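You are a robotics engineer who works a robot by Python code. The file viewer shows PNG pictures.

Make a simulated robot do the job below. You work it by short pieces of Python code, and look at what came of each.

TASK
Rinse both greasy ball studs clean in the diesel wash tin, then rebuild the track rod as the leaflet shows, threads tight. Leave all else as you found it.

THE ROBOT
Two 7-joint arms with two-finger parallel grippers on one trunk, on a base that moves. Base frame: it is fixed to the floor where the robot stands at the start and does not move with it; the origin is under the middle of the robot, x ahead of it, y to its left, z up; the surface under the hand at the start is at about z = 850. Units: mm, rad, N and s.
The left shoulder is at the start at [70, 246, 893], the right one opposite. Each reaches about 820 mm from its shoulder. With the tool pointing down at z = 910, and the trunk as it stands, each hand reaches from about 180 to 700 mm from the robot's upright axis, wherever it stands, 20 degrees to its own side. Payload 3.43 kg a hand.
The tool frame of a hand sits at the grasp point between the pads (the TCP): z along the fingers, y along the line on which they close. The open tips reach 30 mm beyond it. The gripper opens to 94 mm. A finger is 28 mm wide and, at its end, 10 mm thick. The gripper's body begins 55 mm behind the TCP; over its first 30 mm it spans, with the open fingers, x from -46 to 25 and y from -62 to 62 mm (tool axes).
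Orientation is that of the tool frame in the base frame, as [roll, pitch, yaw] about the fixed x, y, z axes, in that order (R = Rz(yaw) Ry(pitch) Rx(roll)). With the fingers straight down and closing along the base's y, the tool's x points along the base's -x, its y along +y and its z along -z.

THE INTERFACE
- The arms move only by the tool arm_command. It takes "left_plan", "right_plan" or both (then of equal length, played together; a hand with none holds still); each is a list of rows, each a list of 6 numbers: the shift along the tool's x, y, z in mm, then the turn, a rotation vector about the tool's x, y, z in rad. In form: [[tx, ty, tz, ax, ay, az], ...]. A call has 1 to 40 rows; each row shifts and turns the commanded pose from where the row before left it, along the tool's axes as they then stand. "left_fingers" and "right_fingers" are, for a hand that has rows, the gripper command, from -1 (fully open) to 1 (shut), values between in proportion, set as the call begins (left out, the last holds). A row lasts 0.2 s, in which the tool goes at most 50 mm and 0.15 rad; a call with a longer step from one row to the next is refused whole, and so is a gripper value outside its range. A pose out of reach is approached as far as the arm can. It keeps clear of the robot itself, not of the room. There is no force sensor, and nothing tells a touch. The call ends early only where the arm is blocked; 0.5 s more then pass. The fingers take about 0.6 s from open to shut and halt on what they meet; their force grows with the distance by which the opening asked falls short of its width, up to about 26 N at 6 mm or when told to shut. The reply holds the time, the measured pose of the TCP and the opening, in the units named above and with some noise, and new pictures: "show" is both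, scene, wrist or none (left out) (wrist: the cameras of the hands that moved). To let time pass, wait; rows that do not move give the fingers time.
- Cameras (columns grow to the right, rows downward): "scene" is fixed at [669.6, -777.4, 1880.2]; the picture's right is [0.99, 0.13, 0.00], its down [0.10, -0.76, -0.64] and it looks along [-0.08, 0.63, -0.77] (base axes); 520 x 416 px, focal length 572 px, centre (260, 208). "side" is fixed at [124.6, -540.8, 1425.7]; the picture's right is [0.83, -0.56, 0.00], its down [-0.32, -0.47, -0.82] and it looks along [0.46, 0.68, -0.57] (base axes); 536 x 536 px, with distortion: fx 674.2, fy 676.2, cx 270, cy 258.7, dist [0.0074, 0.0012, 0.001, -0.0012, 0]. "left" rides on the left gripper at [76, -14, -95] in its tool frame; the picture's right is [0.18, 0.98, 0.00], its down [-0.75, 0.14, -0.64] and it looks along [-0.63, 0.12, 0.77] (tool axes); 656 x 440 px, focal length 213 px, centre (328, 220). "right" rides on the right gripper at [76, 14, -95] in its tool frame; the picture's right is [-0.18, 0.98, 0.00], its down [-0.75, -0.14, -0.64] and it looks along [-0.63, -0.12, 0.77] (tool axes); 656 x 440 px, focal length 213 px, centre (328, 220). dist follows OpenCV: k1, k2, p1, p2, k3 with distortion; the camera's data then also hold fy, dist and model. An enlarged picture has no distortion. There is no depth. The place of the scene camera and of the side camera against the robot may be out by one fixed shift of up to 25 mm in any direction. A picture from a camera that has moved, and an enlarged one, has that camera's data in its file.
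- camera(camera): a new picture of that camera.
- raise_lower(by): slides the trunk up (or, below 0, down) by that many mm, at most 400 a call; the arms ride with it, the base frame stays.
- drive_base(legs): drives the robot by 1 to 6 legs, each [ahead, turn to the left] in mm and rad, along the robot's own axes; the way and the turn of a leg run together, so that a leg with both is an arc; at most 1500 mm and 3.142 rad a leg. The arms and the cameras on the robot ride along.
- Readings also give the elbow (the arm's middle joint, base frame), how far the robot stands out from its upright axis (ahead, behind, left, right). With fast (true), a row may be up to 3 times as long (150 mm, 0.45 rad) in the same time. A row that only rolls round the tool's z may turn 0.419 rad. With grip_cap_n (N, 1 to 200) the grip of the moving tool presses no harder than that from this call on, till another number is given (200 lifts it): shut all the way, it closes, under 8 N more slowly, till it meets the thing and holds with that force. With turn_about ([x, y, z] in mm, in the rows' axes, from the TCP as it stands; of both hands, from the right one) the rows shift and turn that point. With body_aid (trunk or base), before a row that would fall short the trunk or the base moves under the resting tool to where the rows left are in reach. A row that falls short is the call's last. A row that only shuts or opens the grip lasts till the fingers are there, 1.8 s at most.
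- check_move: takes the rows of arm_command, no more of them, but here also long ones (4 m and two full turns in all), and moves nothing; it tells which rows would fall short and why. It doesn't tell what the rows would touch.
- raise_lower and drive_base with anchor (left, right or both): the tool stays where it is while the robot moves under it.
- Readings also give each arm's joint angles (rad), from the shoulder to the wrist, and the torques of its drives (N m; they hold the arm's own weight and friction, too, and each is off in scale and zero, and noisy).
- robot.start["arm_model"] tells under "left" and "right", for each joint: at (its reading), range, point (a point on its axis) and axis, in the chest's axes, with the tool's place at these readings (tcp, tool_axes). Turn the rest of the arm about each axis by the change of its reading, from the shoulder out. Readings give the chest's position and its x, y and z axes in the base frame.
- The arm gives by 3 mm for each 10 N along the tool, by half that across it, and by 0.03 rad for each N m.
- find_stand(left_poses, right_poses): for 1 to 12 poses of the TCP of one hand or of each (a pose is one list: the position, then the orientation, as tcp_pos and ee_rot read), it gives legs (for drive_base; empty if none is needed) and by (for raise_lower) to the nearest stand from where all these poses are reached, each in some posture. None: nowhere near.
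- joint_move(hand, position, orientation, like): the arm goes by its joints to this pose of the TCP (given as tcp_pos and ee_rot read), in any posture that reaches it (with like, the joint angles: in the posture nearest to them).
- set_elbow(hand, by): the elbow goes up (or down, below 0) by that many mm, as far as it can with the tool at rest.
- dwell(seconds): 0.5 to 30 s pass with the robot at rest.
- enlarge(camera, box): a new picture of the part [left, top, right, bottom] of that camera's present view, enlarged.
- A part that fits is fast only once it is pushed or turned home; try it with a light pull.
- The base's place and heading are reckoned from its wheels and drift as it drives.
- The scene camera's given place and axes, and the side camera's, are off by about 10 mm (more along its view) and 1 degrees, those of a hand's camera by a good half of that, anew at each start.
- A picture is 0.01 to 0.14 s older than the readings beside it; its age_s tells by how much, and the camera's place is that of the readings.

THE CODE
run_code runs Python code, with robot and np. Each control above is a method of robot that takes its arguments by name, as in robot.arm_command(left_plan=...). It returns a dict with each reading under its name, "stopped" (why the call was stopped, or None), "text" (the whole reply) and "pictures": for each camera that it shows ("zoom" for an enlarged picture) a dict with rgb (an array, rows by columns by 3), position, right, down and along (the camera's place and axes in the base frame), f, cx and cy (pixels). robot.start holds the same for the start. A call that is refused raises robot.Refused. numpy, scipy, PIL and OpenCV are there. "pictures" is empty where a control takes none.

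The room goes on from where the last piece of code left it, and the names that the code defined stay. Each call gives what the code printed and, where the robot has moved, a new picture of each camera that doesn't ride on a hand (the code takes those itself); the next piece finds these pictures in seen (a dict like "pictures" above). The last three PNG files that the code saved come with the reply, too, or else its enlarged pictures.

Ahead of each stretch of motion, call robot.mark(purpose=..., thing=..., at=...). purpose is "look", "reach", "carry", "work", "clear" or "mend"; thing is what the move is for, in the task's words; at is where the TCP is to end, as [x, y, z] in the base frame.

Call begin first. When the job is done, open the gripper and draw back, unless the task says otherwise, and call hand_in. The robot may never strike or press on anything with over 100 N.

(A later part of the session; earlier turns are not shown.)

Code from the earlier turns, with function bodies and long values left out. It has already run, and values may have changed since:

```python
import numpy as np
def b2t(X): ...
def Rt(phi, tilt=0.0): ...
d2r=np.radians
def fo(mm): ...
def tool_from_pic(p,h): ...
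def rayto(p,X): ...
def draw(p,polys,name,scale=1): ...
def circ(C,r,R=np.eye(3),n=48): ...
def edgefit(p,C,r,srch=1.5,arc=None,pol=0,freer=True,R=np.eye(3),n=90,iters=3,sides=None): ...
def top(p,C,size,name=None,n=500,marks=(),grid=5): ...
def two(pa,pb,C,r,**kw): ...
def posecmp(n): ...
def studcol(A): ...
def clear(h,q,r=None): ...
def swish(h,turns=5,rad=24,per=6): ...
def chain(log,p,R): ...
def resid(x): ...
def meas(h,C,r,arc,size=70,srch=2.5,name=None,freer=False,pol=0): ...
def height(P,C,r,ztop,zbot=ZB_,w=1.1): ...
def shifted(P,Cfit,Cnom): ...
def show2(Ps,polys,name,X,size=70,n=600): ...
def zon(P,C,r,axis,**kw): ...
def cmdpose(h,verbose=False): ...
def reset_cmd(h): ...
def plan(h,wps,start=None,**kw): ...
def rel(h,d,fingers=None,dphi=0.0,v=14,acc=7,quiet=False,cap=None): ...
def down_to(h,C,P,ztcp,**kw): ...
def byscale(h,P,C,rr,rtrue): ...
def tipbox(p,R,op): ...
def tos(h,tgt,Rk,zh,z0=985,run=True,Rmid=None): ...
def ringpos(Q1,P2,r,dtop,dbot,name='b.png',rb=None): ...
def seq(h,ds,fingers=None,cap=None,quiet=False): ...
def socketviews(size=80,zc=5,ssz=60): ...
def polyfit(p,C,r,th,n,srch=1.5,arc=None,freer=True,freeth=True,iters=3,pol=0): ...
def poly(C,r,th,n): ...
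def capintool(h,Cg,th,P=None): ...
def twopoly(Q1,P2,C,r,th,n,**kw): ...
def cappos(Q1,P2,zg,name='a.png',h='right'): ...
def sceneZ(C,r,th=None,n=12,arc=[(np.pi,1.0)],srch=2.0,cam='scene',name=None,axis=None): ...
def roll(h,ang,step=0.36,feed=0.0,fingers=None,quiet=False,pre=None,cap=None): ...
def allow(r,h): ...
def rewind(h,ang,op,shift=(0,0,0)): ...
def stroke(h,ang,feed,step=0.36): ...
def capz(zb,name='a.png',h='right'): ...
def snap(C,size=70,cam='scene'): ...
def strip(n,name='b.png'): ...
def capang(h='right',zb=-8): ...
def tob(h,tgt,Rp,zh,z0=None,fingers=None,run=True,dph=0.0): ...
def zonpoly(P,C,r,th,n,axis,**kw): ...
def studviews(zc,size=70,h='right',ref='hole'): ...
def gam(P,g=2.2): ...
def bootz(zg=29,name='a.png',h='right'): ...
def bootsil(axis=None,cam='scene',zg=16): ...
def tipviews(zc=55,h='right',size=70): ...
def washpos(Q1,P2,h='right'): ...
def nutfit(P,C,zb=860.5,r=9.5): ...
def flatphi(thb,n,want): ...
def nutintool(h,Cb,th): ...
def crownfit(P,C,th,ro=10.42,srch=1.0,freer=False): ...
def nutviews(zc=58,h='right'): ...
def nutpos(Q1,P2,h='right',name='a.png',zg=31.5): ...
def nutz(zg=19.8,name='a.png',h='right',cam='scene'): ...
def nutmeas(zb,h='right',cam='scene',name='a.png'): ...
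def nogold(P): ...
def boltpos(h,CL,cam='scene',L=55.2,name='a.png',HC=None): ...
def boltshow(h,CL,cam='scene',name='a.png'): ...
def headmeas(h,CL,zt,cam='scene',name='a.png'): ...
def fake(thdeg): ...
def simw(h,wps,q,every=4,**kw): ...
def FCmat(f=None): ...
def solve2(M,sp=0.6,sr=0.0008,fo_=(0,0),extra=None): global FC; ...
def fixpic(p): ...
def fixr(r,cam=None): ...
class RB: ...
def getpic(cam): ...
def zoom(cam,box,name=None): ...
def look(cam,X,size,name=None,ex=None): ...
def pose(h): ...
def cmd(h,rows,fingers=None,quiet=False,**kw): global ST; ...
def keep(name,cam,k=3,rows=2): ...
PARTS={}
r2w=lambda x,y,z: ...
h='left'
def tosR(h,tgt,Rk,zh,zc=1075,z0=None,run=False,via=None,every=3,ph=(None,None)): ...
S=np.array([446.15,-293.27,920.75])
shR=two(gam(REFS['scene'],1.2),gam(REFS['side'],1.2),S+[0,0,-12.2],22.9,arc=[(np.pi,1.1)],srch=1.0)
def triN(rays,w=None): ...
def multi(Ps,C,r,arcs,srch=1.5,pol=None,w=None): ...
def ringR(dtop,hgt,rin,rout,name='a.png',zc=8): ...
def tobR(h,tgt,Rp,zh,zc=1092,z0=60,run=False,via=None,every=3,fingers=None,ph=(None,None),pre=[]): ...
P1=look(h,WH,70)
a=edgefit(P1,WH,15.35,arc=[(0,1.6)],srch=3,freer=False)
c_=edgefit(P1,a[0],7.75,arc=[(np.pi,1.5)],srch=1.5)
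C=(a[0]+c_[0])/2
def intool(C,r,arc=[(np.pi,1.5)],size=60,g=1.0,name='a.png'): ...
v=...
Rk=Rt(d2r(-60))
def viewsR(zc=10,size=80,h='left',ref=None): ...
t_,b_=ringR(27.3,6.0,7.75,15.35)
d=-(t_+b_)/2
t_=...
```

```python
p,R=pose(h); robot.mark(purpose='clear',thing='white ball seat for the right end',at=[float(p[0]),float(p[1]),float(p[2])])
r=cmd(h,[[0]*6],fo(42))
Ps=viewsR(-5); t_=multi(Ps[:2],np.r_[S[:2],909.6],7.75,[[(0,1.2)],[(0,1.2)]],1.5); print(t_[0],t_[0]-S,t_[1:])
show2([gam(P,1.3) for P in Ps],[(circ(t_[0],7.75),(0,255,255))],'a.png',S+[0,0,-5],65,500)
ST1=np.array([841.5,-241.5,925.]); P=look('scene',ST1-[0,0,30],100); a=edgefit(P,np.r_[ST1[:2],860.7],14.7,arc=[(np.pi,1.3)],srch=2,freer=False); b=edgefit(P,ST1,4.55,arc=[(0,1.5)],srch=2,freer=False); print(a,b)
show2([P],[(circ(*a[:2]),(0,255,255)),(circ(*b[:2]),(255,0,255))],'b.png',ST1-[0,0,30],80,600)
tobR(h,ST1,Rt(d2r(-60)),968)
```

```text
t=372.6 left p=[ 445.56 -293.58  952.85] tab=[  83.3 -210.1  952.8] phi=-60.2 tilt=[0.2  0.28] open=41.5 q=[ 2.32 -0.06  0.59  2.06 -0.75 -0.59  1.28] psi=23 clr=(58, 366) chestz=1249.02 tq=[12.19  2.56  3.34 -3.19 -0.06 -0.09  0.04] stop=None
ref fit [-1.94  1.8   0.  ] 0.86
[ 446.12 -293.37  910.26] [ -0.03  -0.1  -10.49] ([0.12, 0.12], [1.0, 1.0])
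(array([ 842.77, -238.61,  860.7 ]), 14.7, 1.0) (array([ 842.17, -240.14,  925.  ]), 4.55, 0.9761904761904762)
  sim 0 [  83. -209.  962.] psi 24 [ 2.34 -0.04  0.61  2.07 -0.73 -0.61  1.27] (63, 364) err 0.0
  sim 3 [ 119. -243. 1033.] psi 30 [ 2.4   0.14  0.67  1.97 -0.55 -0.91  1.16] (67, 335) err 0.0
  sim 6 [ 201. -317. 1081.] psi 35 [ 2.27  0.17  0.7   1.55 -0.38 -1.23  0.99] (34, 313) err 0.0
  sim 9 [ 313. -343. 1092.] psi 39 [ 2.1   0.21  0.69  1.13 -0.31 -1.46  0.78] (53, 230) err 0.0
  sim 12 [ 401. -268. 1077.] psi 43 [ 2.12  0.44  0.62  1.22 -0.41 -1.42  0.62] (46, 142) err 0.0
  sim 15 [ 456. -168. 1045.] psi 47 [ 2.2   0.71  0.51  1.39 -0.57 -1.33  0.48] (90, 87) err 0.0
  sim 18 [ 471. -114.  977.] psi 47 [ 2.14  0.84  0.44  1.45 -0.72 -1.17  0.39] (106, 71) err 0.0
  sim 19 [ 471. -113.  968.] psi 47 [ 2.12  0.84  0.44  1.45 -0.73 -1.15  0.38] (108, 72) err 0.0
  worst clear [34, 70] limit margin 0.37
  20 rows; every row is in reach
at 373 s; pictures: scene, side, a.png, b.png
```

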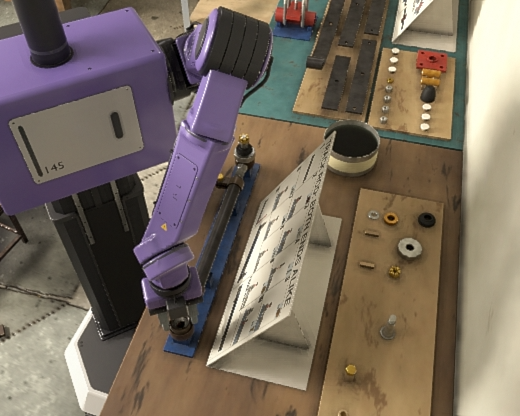

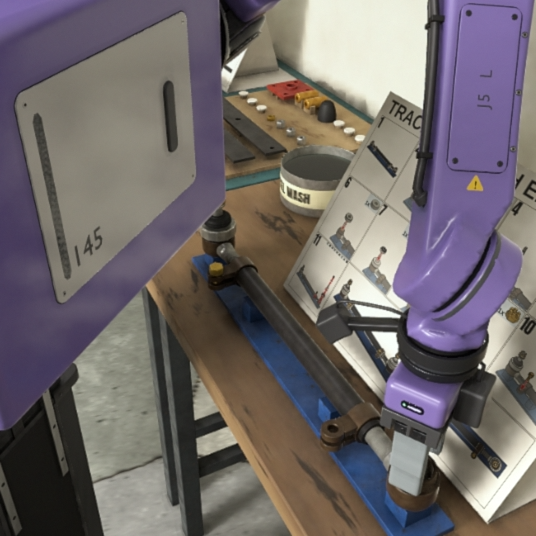

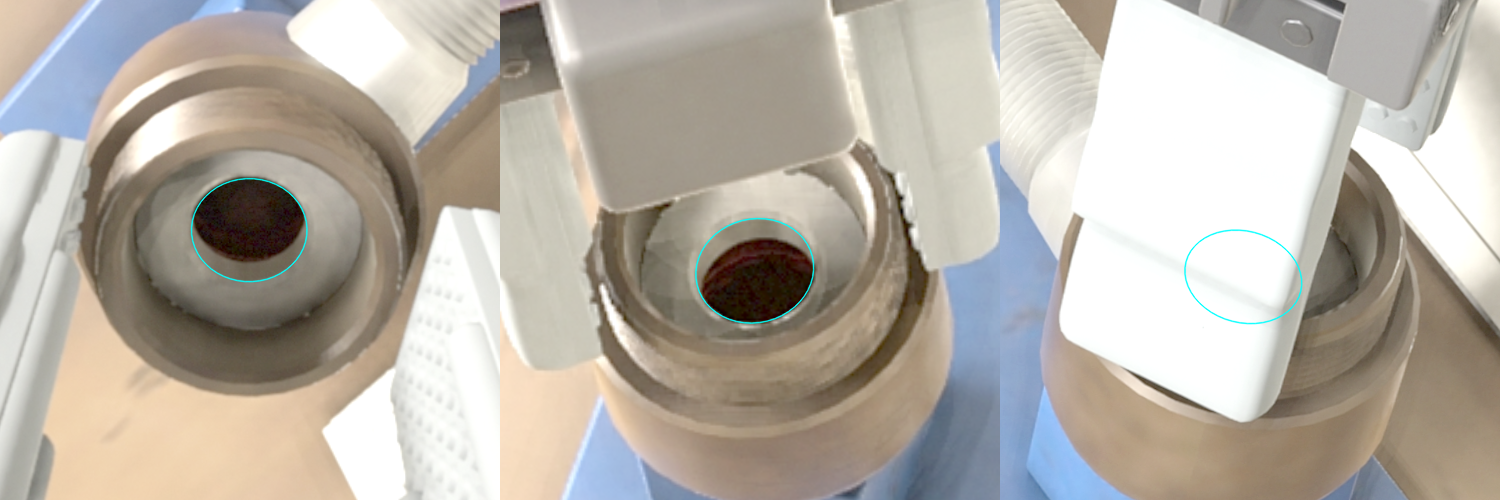

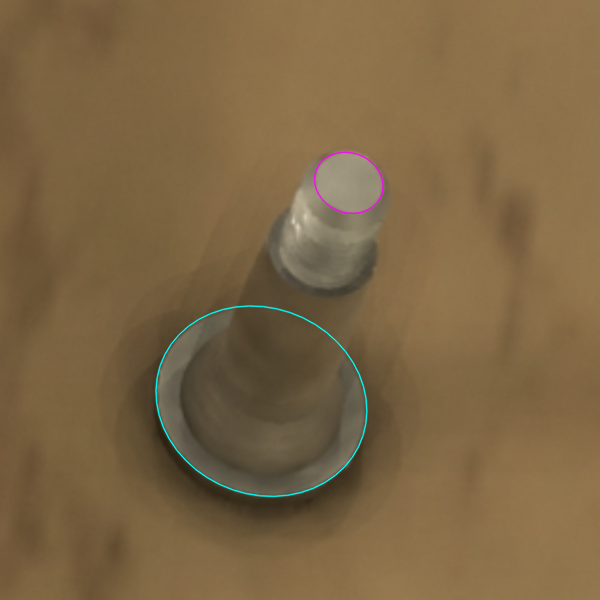

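```python
ST1=b[0].copy(); robot.mark(purpose='reach',thing='rinsed ball stud for the right end',at=[float(ST1[0]),float(ST1[1]),940])
r=tobR(h,ST1,Rt(d2r(-60)),968,run=True,every=0,fingers=fo(36)); cmdpose(h,True)
P1=look(h,ST1-[0,0,25],90); G=gam(P1,1.2); a=max((edgefit(G,ST1+[dx,dy,0],4.55,srch=1.0,freer=False) for dx in (-2,-1,0) for dy in (0,1,2)),key=lambda a:a[2]); b=edgefit(G,a[0]-[0,0,64.3],14.7,arc=[(np.pi,1.2)],srch=2,freer=False); print(a[0]-ST1,a[2],b[0]-ST1,b[2])
draw(G,[(circ(*a[:2]),(0,255,255)),(circ(*b[:2]),(255,0,255))],'a.png')
```

```text
sim 19 [ 471. -111.  968.] psi 47 [ 2.12  0.84  0.44  1.45 -0.73 -1.15  0.38] (109, 72) err 0.0
  worst clear [34, 69] limit margin 0.37
  20 rows; every row is in reach
t=377.1 left p=[ 842.   -241.26  969.35] tab=[ 471.1 -112.6  969.4] phi=-60.3 tilt=[ 0.03 -0.  ] open=35.8 q=[ 2.12  0.85  0.45  1.45 -0.74 -1.15  0.38] psi=47 clr=(109, 72) chestz=1250.12 tq=[14.82 -4.96  6.44 -3.72 -0.16 -0.04  0.  ] stop=None
actual-cmd [-0.01  0.24  1.12] [ 0.63 -0.04 -3.74]
[-0.76  1.2   0.  ] 0.8222222222222222 [ -0.14   0.34 -64.3 ] 1.0
at 377 s; pictures: scene, side, a.png
```

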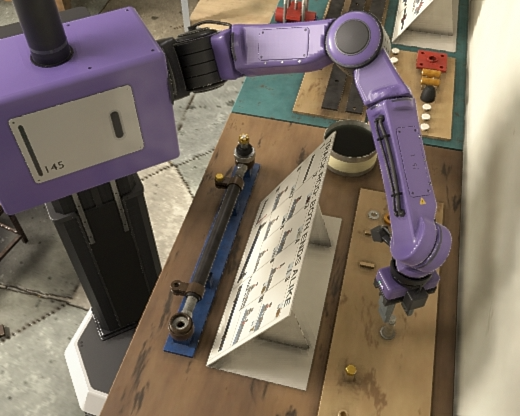

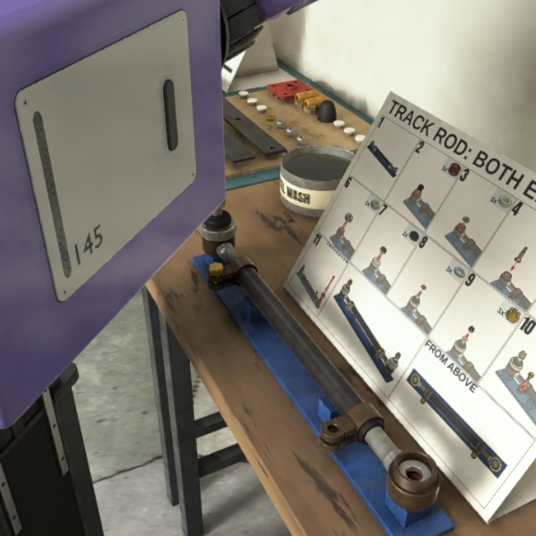

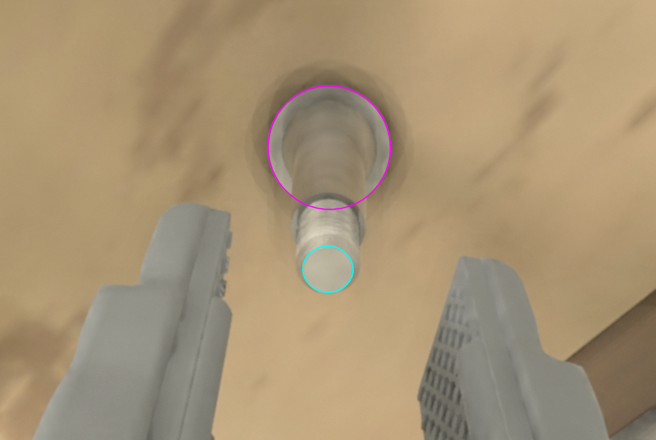

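```python
C=a[0].copy(); r=down_to(h,C,P1,940.5)
def tipintool(C,name='a.png'):
    P1=look(h,C-[0,0,20],80); G=gam(P1,1.2); pp,Rr=tool_from_pic(P1['raw'],h)
    a=max((edgefit(G,C+[dx,dy,0],4.55,srch=1.0,freer=False) for dx in (-1,0,1) for dy in (-1,0,1)),key=lambda a:a[2]); b=edgefit(G,a[0]-[0,0,62.5],14.7,arc=[(np.pi,1.0)],srch=2,freer=False)
    print('tip',(a[0]-pp)@Rr,round(a[2],2),'flange',(b[0]-pp)@Rr,round(b[2],2),'tcp',pose(h)[0]); draw(G,[(circ(*a[:2]),(0,255,255)),(circ(*b[:2]),(255,0,255))],name); return (a[0]-pp)@Rr,(b[0]-pp)@Rr
v,v2=tipintool(C)
```

```text
move [ -0.91  -0.14 -28.72]
t=378.5 left p=[ 840.77 -239.32  939.55] tab=[ 469.7 -110.8  939.6] phi=-60.3 tilt=[ 0.03 -0.  ] open=35.8 q=[ 2.04  0.83  0.45  1.43 -0.76 -1.08  0.36] psi=45 clr=(109, 73) chestz=1250.12 tq=[15.33 -5.07  5.88 -3.76 -0.2  -0.04  0.06] stop=None
tip [-0.96 -0.57 14.34] 0.97 flange [-1.52 -0.44 76.84] 1.0 tcp [ 841.41 -238.89  939.47]
at 378 s; pictures: scene, side, a.png
```

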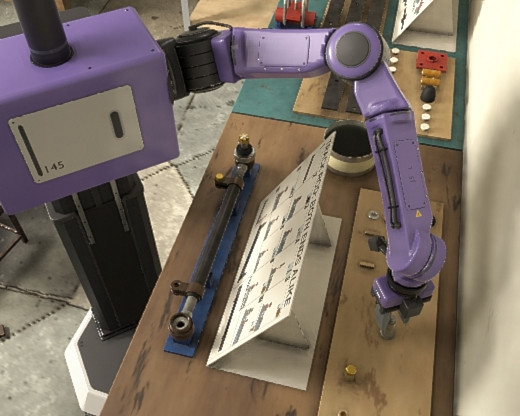

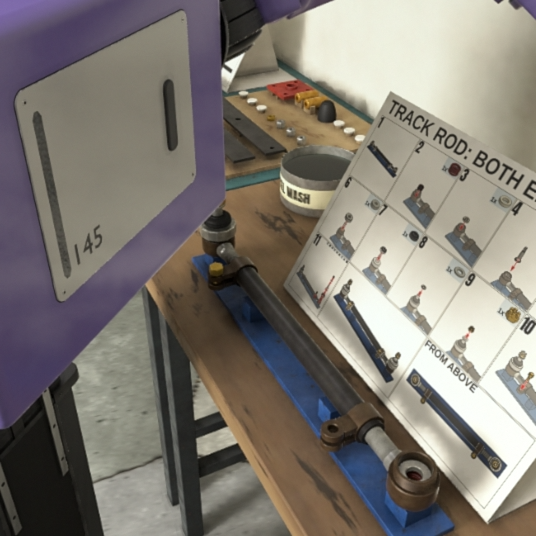

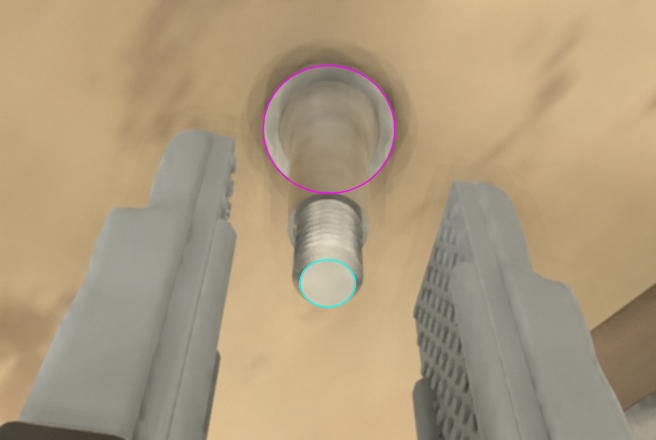

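```python
r=cmd(h,[[0]*6],1); v,v2=tipintool(C,'b.png')
if 9<r['left_opening']<13 and np.abs((v-v2)[:2]).max()<1.6:
    robot.mark(purpose='carry',thing='rinsed ball stud for the right end',at=[float(S[0]),float(S[1]),990])
    r=tosR(h,S+[-1.2,1.2,0],Rk,S[2]+91,zc=1095,z0=50,run=True,every=0)
    Ps=viewsR(15,110); p,R=pose(h)
    f_=multi(Ps,p+R@[-0.8,-0.4,78.6]+[1.3,-1.3,0],14.7,[[(np.pi,1.1)]]*3,2.0); print('flange',f_[0]-S,f_[1:],'tcp',p-S)
    show2(Ps,[(circ(S,15.9),(0,255,0)),(circ(f_[0],14.7),(255,0,255))],'a.png',S+[0,0,15],70,500)
```

```text
t=379.0 left p=[ 840.76 -239.42  939.45] tab=[ 469.7 -110.9  939.4] phi=-60.2 tilt=[ 0.03 -0.  ] open=10.4 q=[ 2.04  0.83  0.45  1.43 -0.76 -1.08  0.36] psi=45 clr=(109, 73) chestz=1250.12 tq=[14.88 -5.1   6.2  -3.69 -0.09 -0.13  0.05] stop=None
tip [-0.89 -0.27 14.24] 0.62 flange [-1.48 -0.09 76.74] 1.0 tcp [ 841.42 -238.95  939.41]
  sim 18 [  83. -209. 1012.] psi 26 [ 2.44  0.07  0.67  2.12 -0.63 -0.75  1.26] (88, 356) err 0.0
  worst clear [37, 73] limit margin 0.39
  19 rows; every row is in reach
t=383.4 left p=[ 445.92 -291.48 1010.24] tab=[  83.4 -208.  1010.2] phi=-60.2 tilt=[0.03 0.05] open=10.4 q=[ 2.44  0.07  0.67  2.12 -0.64 -0.75  1.26] psi=27 clr=(86, 354) chestz=1248.02 tq=[11.81  2.45  4.12 -4.66 -0.08 -0.12 -0.01] stop=None
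ref fit [-0.17  0.89  0.  ] 0.79
flange [ 0.94 -0.05 10.26] ([0.2, 0.19, 0.11], [0.87, 0.97, 1.0]) tcp [ 0.05  2.12 89.01]
at 383 s; pictures: scene, side, b.png, a.png
```

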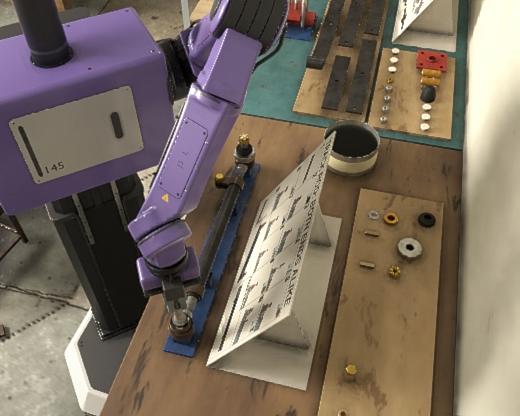

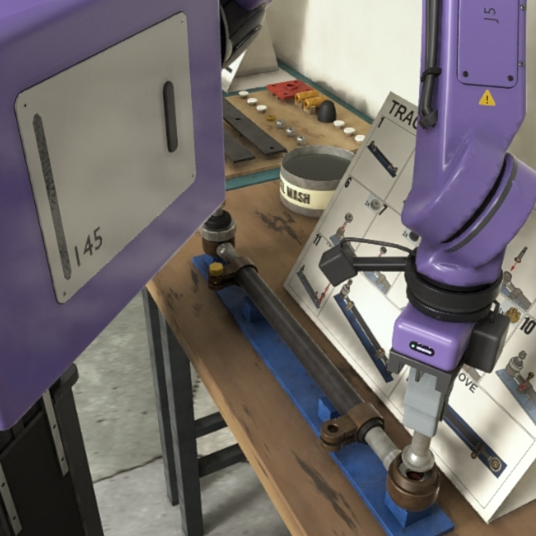

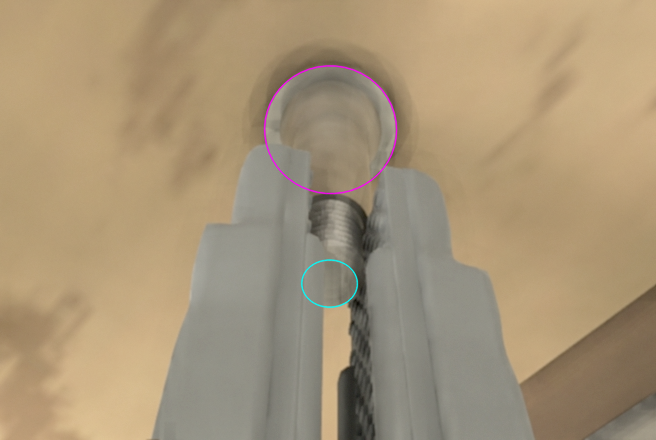

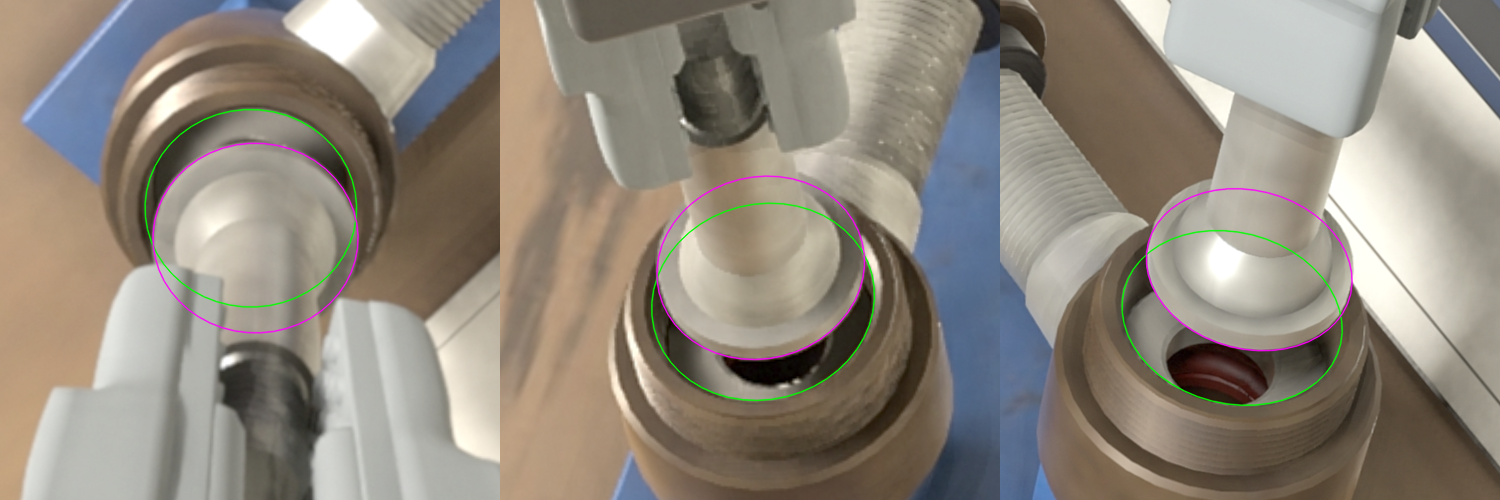

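```python
r=seq(h,[[-0.6,0.05,-2.5],[-0.35,0,-4.5],[0,0,-5],[0,0,-4.5],[0,0,-2.5],[0,0,-1.2]]); cmdpose(h,True)
Ps=viewsR(15,110); p,R=pose(h); print('tcp',p-S)
f_=multi(Ps,S+[0,0,-6.5],14.7,[[(0.9,0.5),(-0.9,0.5)]]*3,1.5); print('flange top',f_[0]-S,f_[1:])
show2(Ps,[(circ(f_[0],14.7),(255,0,255))],'a.png',S+[0,0,10],70,500)
```

```text
t=384.9 left p=[ 444.17 -293.03  991.65] tab=[  81.9 -209.7  991.6] phi=-60.3 tilt=[ 0.03 -0.  ] open=10.4 q=[ 2.4   0.03  0.65  2.1  -0.67 -0.69  1.26] psi=25 clr=(78, 359) chestz=1248.12 tq=[10.67  2.02  3.05 -4.03 -0.14  0.1   0.03] stop=None
actual-cmd [-0.06 -0.22 -0.1 ] [ 0.31 -0.7  -3.57]
ref fit [-2.27  1.49  0.  ] 0.82
tcp [-2.18  1.08 70.61]
flange top [ 0.08 -0.75 -6.52] ([0.1, 0.05, 0.06], [0.43, 0.57, 0.86])
at 385 s; pictures: scene, side, a.png
```

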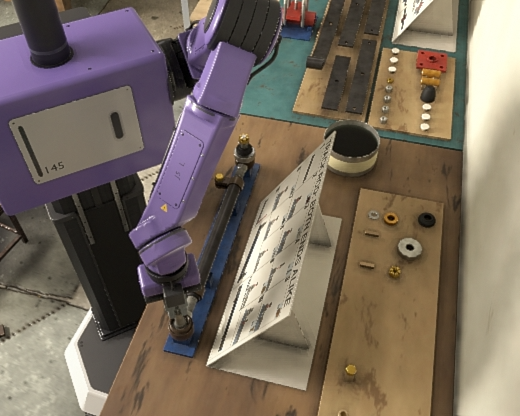

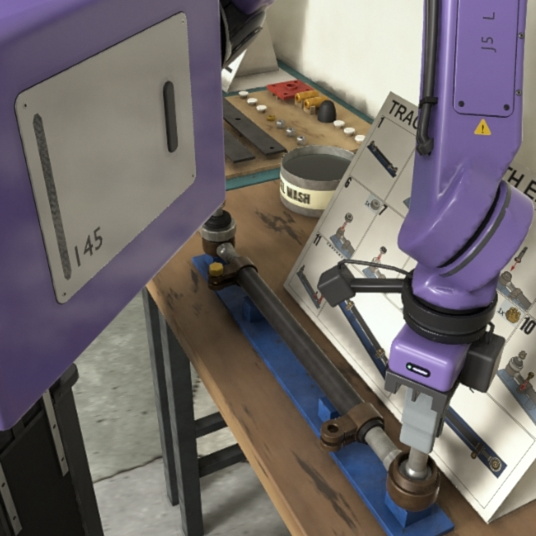

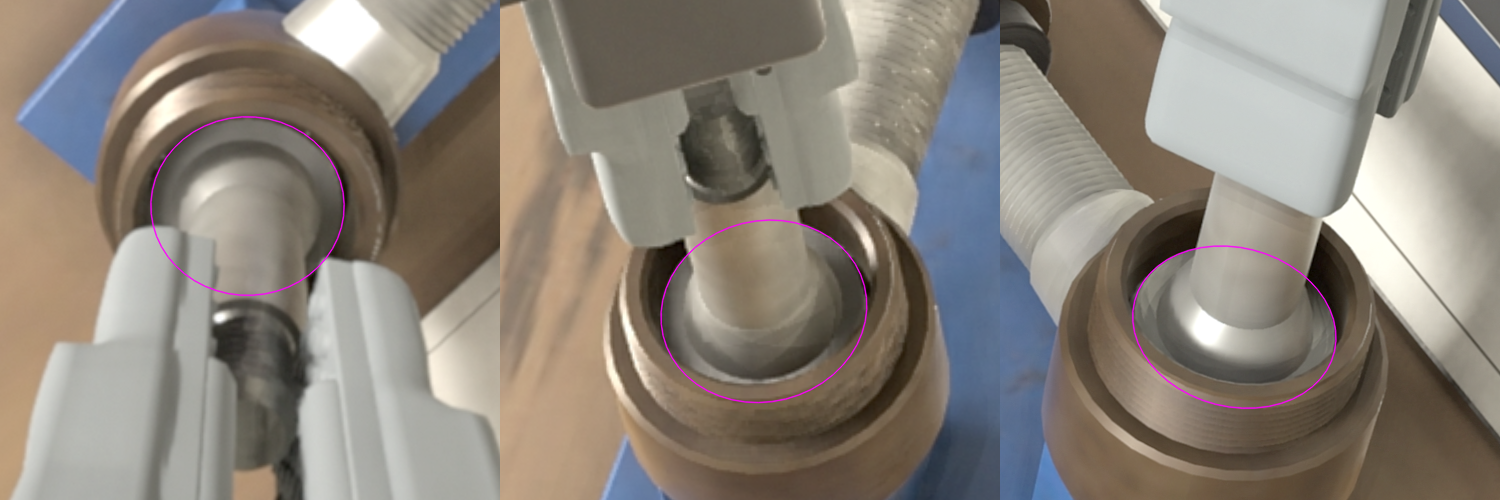

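```python
robot.mark(purpose='clear',thing='rinsed ball stud for the right end',at=[float(p[0]),float(p[1]),float(p[2])])
r=cmd(h,[[0]*6],fo(44))
Ps=viewsR(45,80); t_=multi(Ps[:1]+Ps[1:2],S+[0,0,55.3],4.55,[None,None],1.5); print('tip',t_[0]-S,t_[1:])
show2(Ps,[(circ(t_[0],4.55),(255,0,255))],'a.png',S+[0,0,40],70,500)
OR=PARTS['or']; print(b2t(OR)); tobR(h,OR,Rt(d2r(-40)),915)
```

```text
t=385.5 left p=[ 446.18 -292.79  988.85] tab=[  83.8 -209.3  988.8] phi=-60.2 tilt=[ 0.15 -0.  ] open=43.7 q=[ 2.4   0.02  0.65  2.1  -0.68 -0.69  1.26] psi=25 clr=(77, 359) chestz=1248.02 tq=[11.66  2.98  3.55 -3.93 -0.06 -0.12 -0.02] stop=None
ref fit [-1.38 -0.2   0.  ] 0.89
tip [-0.15 -0.99 56.01] ([0.09, 0.09], [0.83, 0.69])
[452.2  173.52 870.  ]
  sim 0 [  82. -209. 1001.] psi 26 [ 2.43  0.05  0.66  2.11 -0.65 -0.72  1.26] (84, 358) err 0.0
  sim 3 [ 125. -249. 1064.] psi 31 [ 2.45  0.17  0.7   1.95 -0.47 -1.    1.17] (78, 334) err 0.0
  sim 6 [ 218. -330. 1090.] psi 34 [ 2.26  0.15  0.68  1.45 -0.33 -1.29  1.04] (37, 315) err 0.0
  sim 9 [ 341. -335. 1090.] psi 37 [ 2.09  0.22  0.64  1.08 -0.27 -1.46  0.89] (48, 205) err 0.0
  sim 12 [ 421. -240. 1072.] psi 40 [ 2.17  0.49  0.53  1.27 -0.39 -1.37  0.78] (58, 126) err 0.0
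  sim 15 [ 435. -117. 1050.] psi 46 [ 2.43  0.8   0.31  1.64 -0.62 -1.25  0.76] (56, 113) err 0.0
  sim 18 [ 445.    6. 1028.] psi 55 [ 2.87  1.09 -0.12  1.85 -0.84 -1.27  0.71] (58, 104) err 0.0
  sim 21 [ 455.  130. 1006.] psi 24 [ 2.94  0.75 -0.67  1.9  -0.47 -0.8   0.04] (68, 96) err 0.0
  sim 24 [453. 172. 925.] psi 20 [ 2.79  0.91 -0.72  1.82 -0.57 -0.6  -0.07] (94, 98) err 0.0
  sim 25 [452. 174. 915.] psi 20 [ 2.77  0.93 -0.71  1.81 -0.59 -0.59 -0.07] (91, 98) err 0.0
  worst clear [37, 94] limit margin 0.02
  26 rows; every row is in reach
at 386 s; pictures: scene, side, a.png
```

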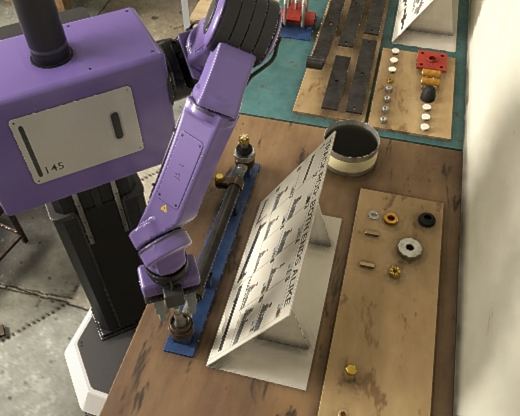

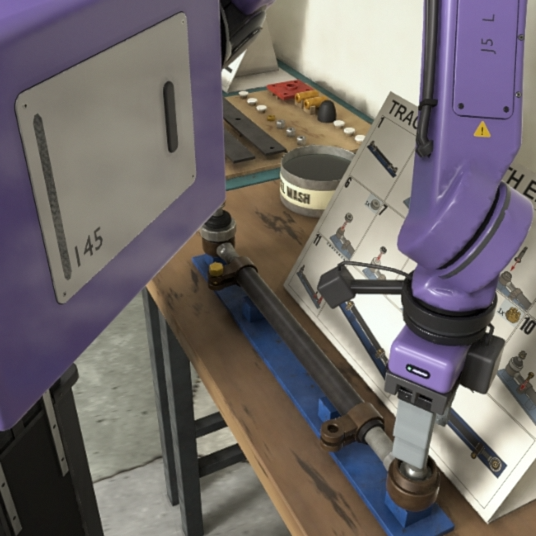

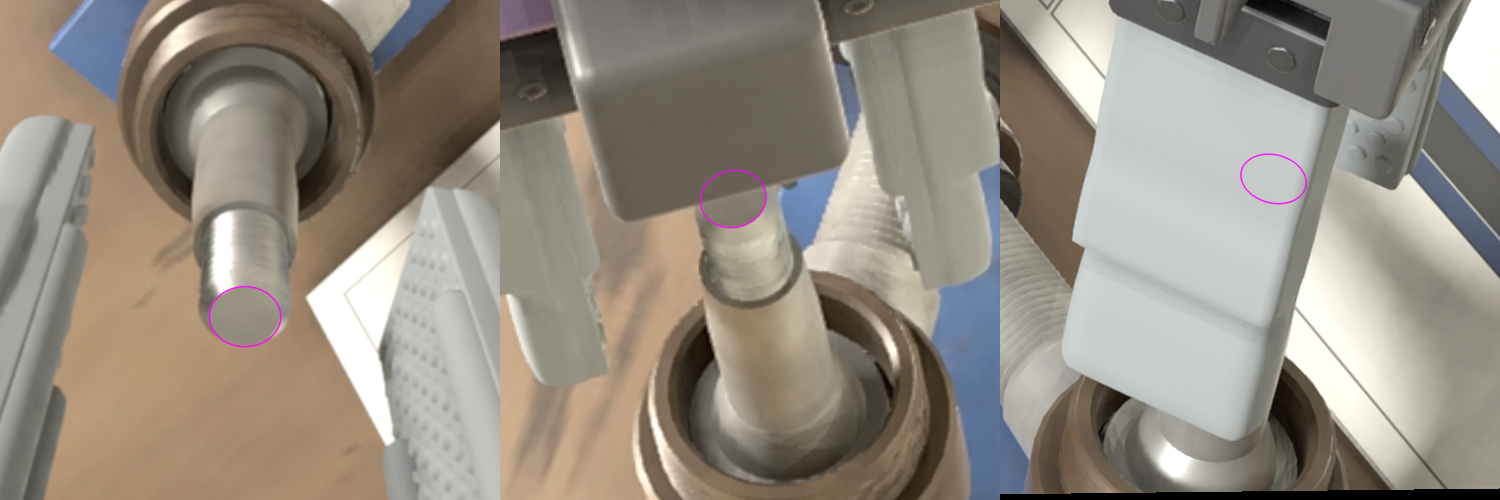

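```python
robot.mark(purpose='reach',thing='orange upper seat for the right end',at=[float(OR[0]),float(OR[1]),895.5])
r=tobR(h,OR,Rt(d2r(-45)),915,run=True,every=0,z0=65,fingers=fo(46)); cmdpose(h,True)
Pf=[gam(look(c,S+[0,0,25],90),1.1) for c in ('scene','side')]
tp=multi(Pf,S+[0,-0.8,55.3],4.55,[None,None],1.5); ft=multi(Pf,tp[0]-[0,0,18.2],5.95,[[(np.pi,1.1)]]*2,1.2,pol=[-1,-1]); print('tip',tp[0]-S,tp[1:],'thread foot',ft[0]-S,ft[1:])
show2(Pf,[(circ(tp[0],4.55),(255,0,255)),(circ(ft[0],5.95),(0,255,255))],'b.png',S+[0,0,25],80,600)
P1=look(h,OR,70); a=edgefit(P1,OR,15.35,arc=[(0,1.6)],srch=3,freer=False); b=edgefit(P1,a[0]-[0,0,9.5],15.35,arc=[(np.pi,1.1)],srch=1.5,freer=False); c_=edgefit(P1,a[0],9,arc=[(np.pi,1.5)],srch=1.5); print(a[0]-OR,a[1:],b[0]-OR,b[1:],c_[0]-OR,c_[1:])
draw(P1,[(circ(*a[:2]),(0,255,255)),(circ(*b[:2]),(255,0,255)),(circ(*c_[:2]),(0,255,0))],'a.png')
```

```text
sim 26 [452. 174. 915.] psi 21 [ 2.77  0.93 -0.71  1.81 -0.6  -0.59 -0.15] (91, 96) err 0.0
  worst clear [36, 92] limit margin 0.02
  27 rows; every row is in reach
t=391.3 left p=[855.77  45.64 913.23] tab=[451.8 174.  913.2] phi=-44.9 tilt=[-0.09 -0.23] open=45.8 q=[ 2.67  0.86 -0.7   1.81 -0.41 -0.53 -0.31] psi=14 clr=(92, 95) chestz=1247.72 tq=[  7.24 -11.87   2.28  -3.96  -0.2   -0.07   0.06] stop=None
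actual-cmd [ 0.2   0.33 -1.59] [-3.45 -1.33  2.01]
tip [ 0.03 -0.85 55.78] ([0.07, 0.07], [0.72, 0.69]) thread foot [ 0.   -0.83 37.59] ([0.07, 0.07], [0.81, 1.0])
[-1.32  2.75  0.  ] (15.35, 0.9111111111111111) [-0.61  2.13 -9.5 ] (15.35, 1.0) [-0.9   2.39  0.  ] (np.float64(8.755058032863438), 1.0)
at 391 s; pictures: scene, side, b.png, a.png
```

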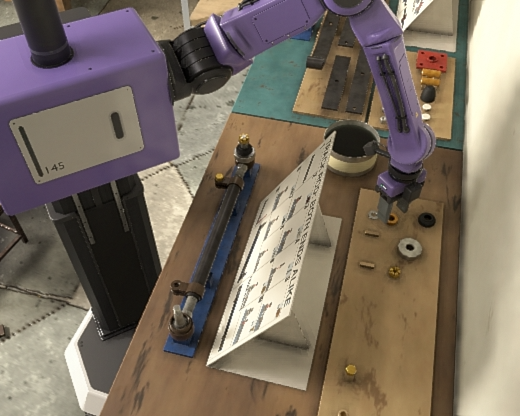

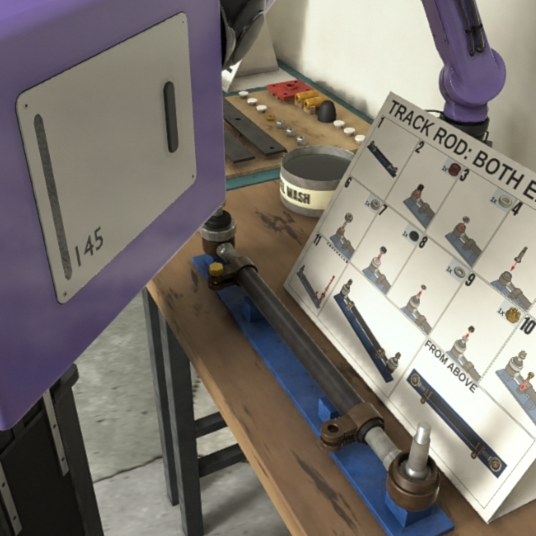

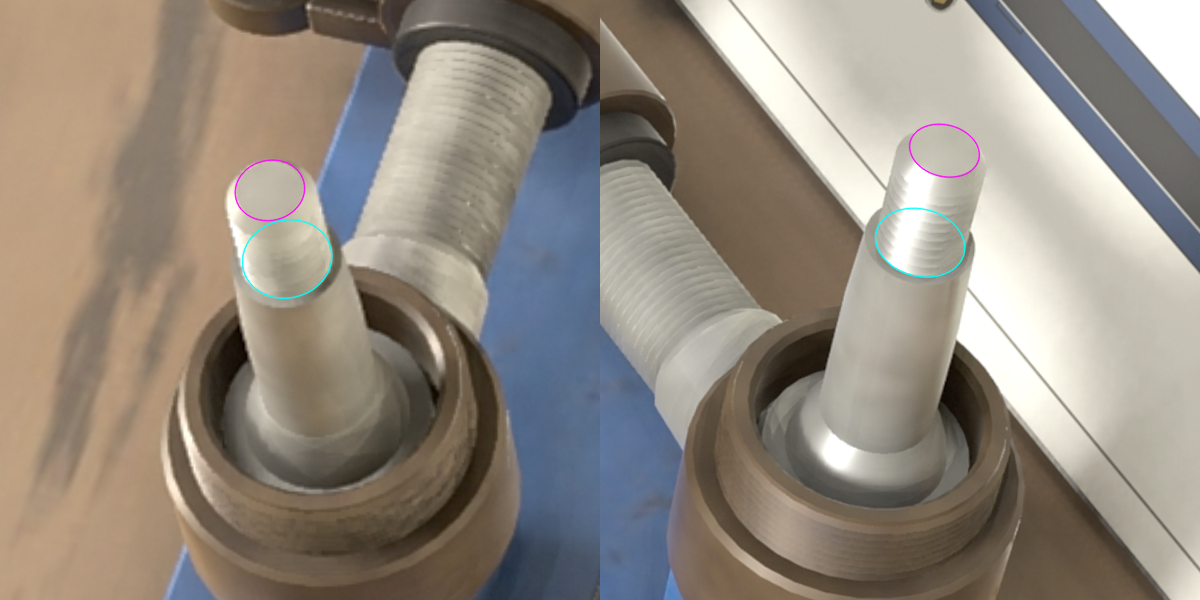

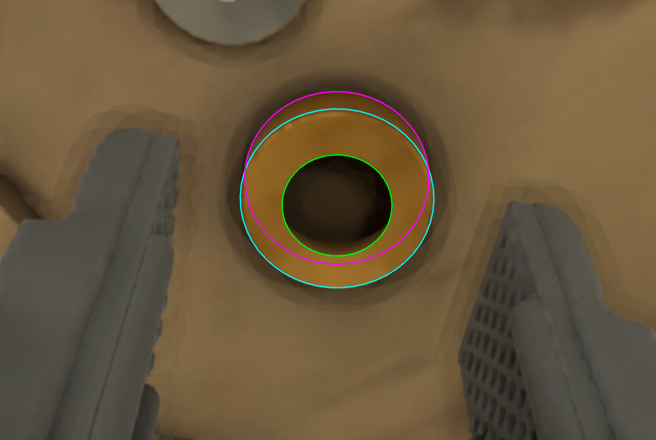

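```python
TIP=tp[0].copy(); FOOTR=ft[0].copy()
C=c_[0].copy(); r=down_to(h,C,P1,895.7); v=intool(C,8.75,g=1.2)
if np.abs(v[:2]).max()<2.0 and 894<pose(h)[0][2]<897.2:
    r=cmd(h,[[0]*6],1); v=intool(C,8.75,g=1.2,name='b.png')
    if 28<r['left_opening']<31:
        robot.mark(purpose='carry',thing='orange upper seat for the right end',at=[float(S[0]),float(S[1]),953])
        r=tosR(h,TIP+[-1.2,1.4,0]-Rk@np.r_[v[:2],0],Rk,S[2]+101,zc=1092,z0=60,run=True,every=0)
        p,R=pose(h); Ps=[gam(look(c,S+[0,0,58],70),1.1) for c in (h,'scene','side')]
        show2(Ps,[(circ(TIP,4.55),(255,0,255)),(circ(p+R@v,8.75),(0,255,255))],'a.png',S+[0,0,58],70,500); print(p-S)
```

```text
move [ -0.43   1.53 -17.58]
t=392.3 left p=[854.96  45.47 896.83] tab=[451.  173.7 896.8] phi=-44.9 tilt=[-0.09 -0.23] open=45.8 q=[ 2.61  0.9  -0.66  1.79 -0.43 -0.49 -0.31] psi=14 clr=(86, 97) chestz=1247.72 tq=[  7.6  -12.31   2.25  -3.44  -0.2    0.     0.06] stop=None
in tool [ 0.01  1.12 27.7 ] 1.0 tcp [854.84  45.98 896.92]
t=392.9 left p=[854.77  45.87 896.73] tab=[450.8 174.1 896.7] phi=-44.9 tilt=[-0.09 -0.23] open=29.2 q=[ 2.62  0.9  -0.67  1.79 -0.43 -0.49 -0.31] psi=14 clr=(86, 96) chestz=1247.72 tq=[  7.59 -12.39   2.43  -3.98  -0.08  -0.1    0.06] stop=None
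in tool [-0.27 -0.31 27.61] 1.0 tcp [854.91  46.35 896.98]
  sim 25 [  83. -209. 1022.] psi 0 [ 2.71 -0.26  0.53  2.12  0.14 -0.6   0.58] (93, 460) err 0.0
  worst clear [37, 96] limit margin 0.14
  26 rows; every row is in reach
t=398.6 left p=[ 446.59 -292.4  1021.35] tab=[  84.2 -208.8 1021.4] phi=-59.8 tilt=[ 0.2  -0.23] open=29.2 q=[ 2.67 -0.2   0.55  2.12 -0.03 -0.6   0.72] psi=5 clr=(93, 447) chestz=1247.92 tq=[10.86  5.56  0.96 -4.53 -0.14 -0.13  0.07] stop=None
[ -0.46   1.45 100.9 ]
at 399 s; pictures: scene, side, b.png, a.png
```

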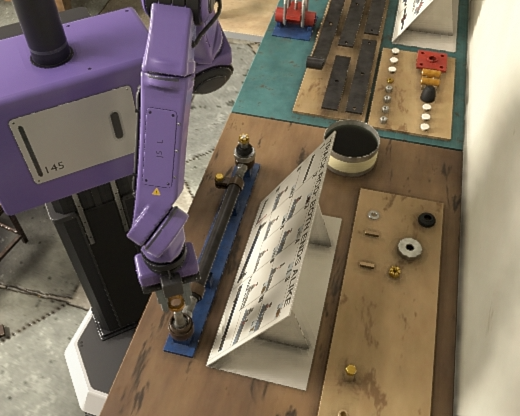

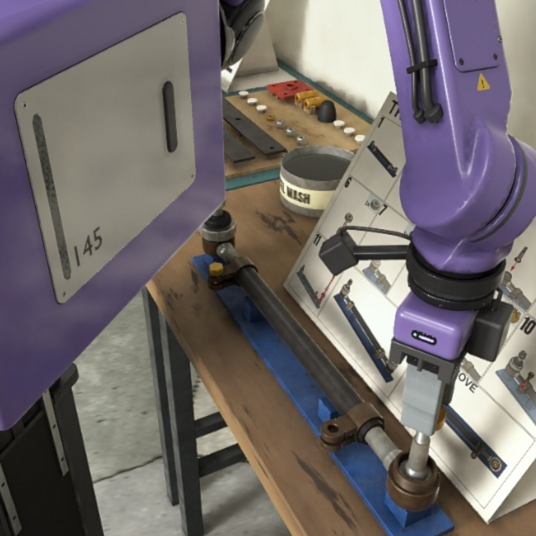

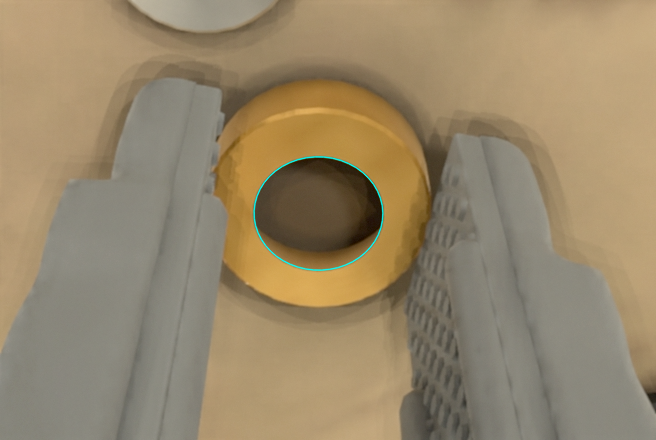

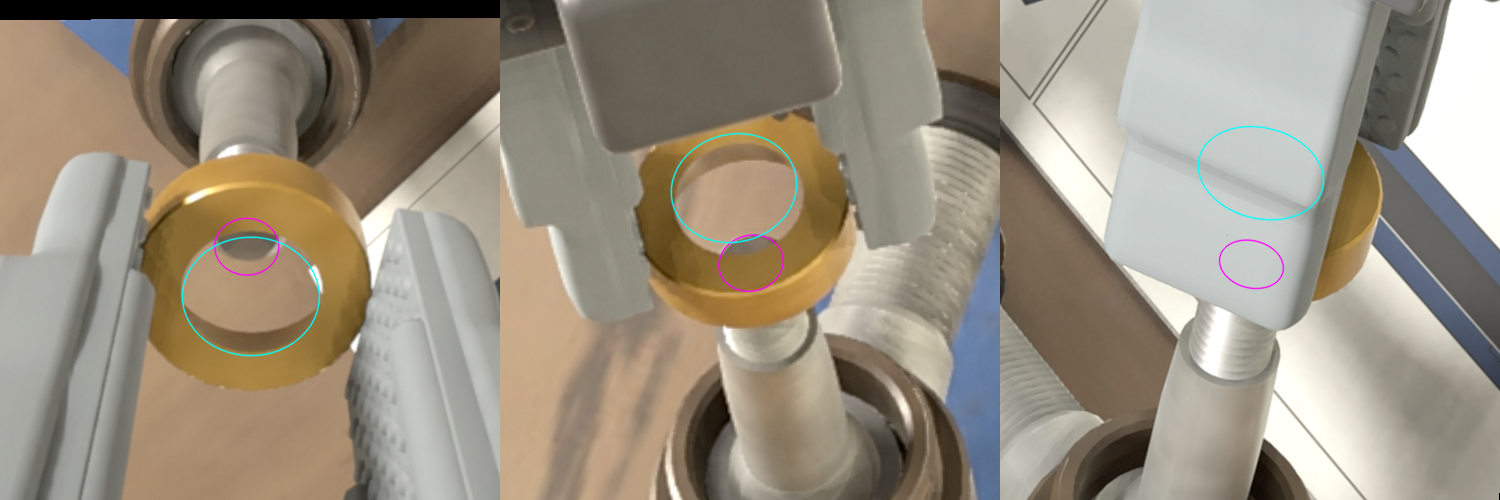

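```python
def ringS(dtop,hgt,rin,rout,name='a.png',ref=None):
    p,R=pose(h); Ps=viewsR(p[2]-S[2]-dtop-4,ref=ref); Ct=p+R@[0,0,dtop]+[0.8,-0.8,0]
    t_=multi(Ps[:2],Ct,rin,[[(np.pi,1.4)],[(np.pi,1.4)]],2.0); b_=multi(Ps[:2],t_[0]-[0,0,hgt],rout,[[(np.pi,0.9)],[(np.pi,0.9)]],1.2)
    print('top',t_[0]-S,t_[1:],'bottom',b_[0]-S,b_[1:],'tcp',p-S,'cmd',cmdpose(h)[0]-S)
    show2(Ps,[(circ(TIP,4.55),(0,255,0)),(circ(t_[0],rin),(0,255,255)),(circ(b_[0],rout),(255,0,255))],name,b_[0],65,500); return t_[0]-S,b_[0]-S
t_,b_=ringS(28,9.3,8.75,15.35)
```

```text
ref fit [-1.01  2.12  0.  ] 0.86
top [ 0.26 -0.68 72.64] ([0.1, 0.1], [0.72, 0.8]) bottom [ 0.34 -0.47 63.66] ([0.14, 0.14], [0.8, 0.96]) tcp [ -0.46   1.45 100.9 ] cmd [ -0.94   0.9  100.95]
at 399 s; pictures: a.png
```

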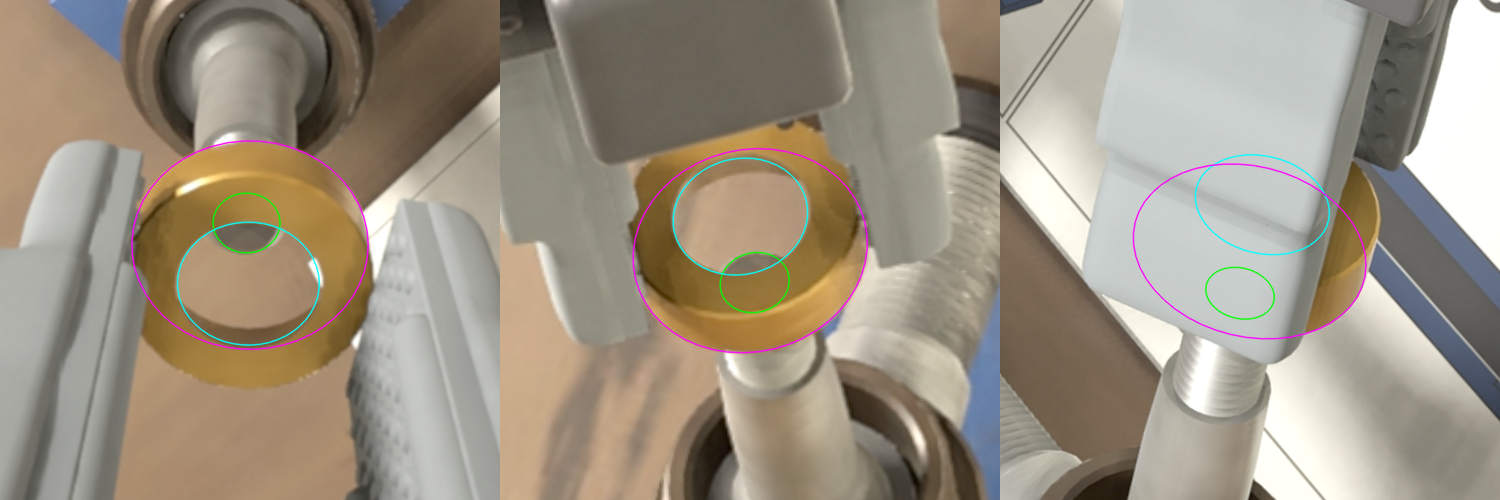

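```python
r=rel(h,[-0.3,-0.1,-45],v=13,acc=5); t_,b_=ringS(28.2,9.0,8.75,15.35); Pf=[gam(look(c,S+[0,0,45],70),1.1) for c in (h,'scene')]
```

```text
t=400.3 left p=[ 444.36 -293.54  976.25] tab=[  82.1 -210.2  976.2] phi=-59.8 tilt=[ 0.15 -0.23] open=29.2 q=[ 2.53 -0.26  0.52  2.09 -0.14 -0.48  0.76] psi=6 clr=(69, 439) chestz=1247.82 tq=[11.41  4.59  1.07 -4.03 -0.03 -0.2  -0.01] stop=None
ref fit [0.2  1.62 0.  ] 0.86
top [ 0.38 -1.47 26.72] ([0.13, 0.13], [0.8, 0.78]) bottom [ 0.31 -1.47 17.42] ([0.15, 0.15], [0.72, 0.68]) tcp [-0.81  0.54 54.87] cmd [-1.26  0.74 55.91]
at 400 s; pictures: scene, side, a.png
```

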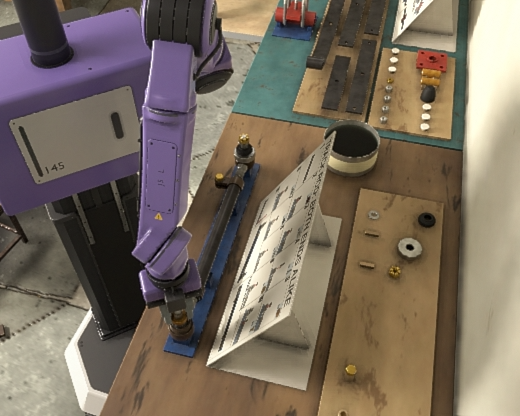

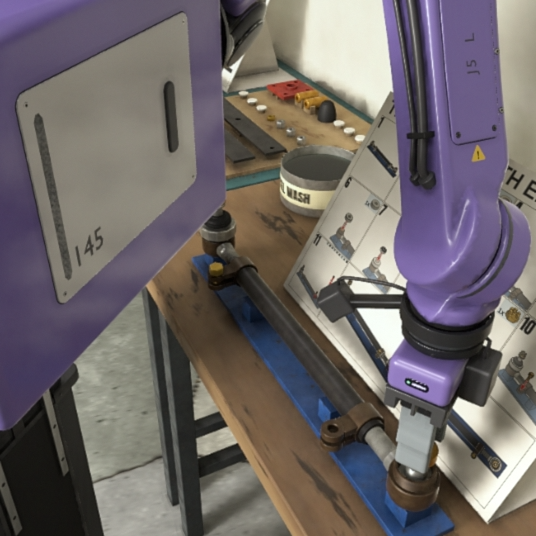

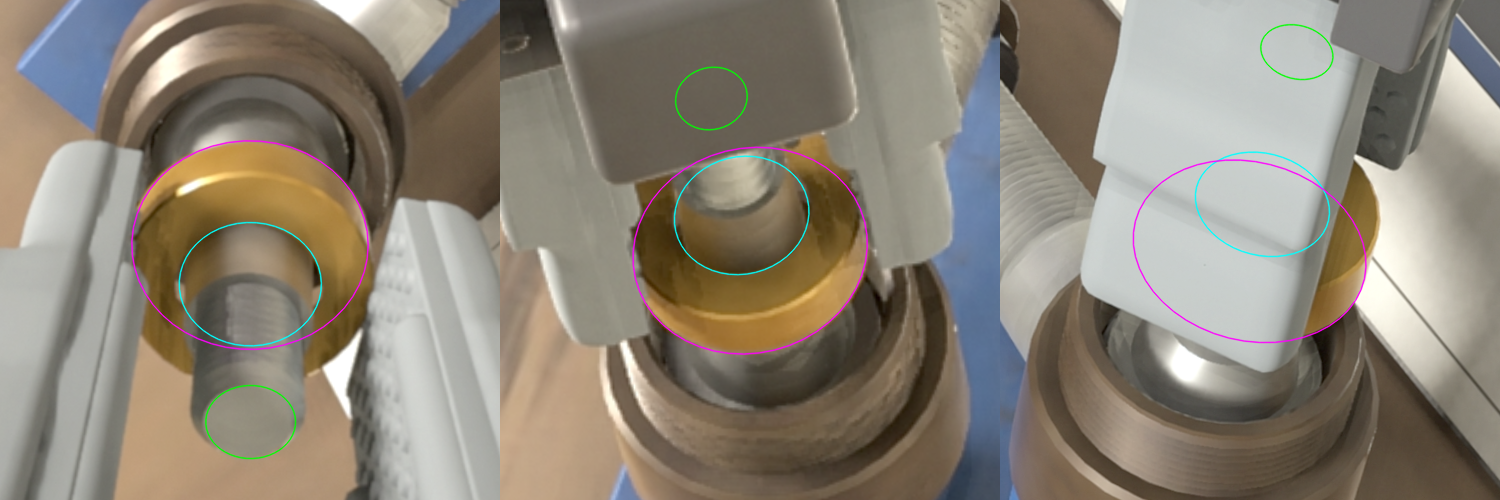

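```python
r=seq(h,[[-0.2,0.7,-3],[-0.15,0.4,-6],[0,0,-4.5]]); t_,b_=ringS(28.2,9.2,8.75,15.35)
```

```text
t=401.4 left p=[ 445.21 -291.77  964.14] tab=[  82.7 -208.4  964.1] phi=-59.8 tilt=[ 0.15 -0.23] open=29.2 q=[ 2.49 -0.26  0.51  2.08 -0.22 -0.45  0.81] psi=7 clr=(64, 433) chestz=1248.32 tq=[10.92  4.17  0.99 -4.16 -0.01  0.01 -0.03] stop=None
ref fit [-1.4  1.6  0. ] 0.79
top [-0.37  0.14 16.51] ([0.19, 0.19], [0.88, 0.38]) bottom [ 0.44 -0.44  5.36] ([0.19, 0.19], [0.96, 1.0]) tcp [-0.95  1.44 42.71] cmd [-1.58  1.8  42.43]
at 401 s; pictures: scene, side, a.png
```

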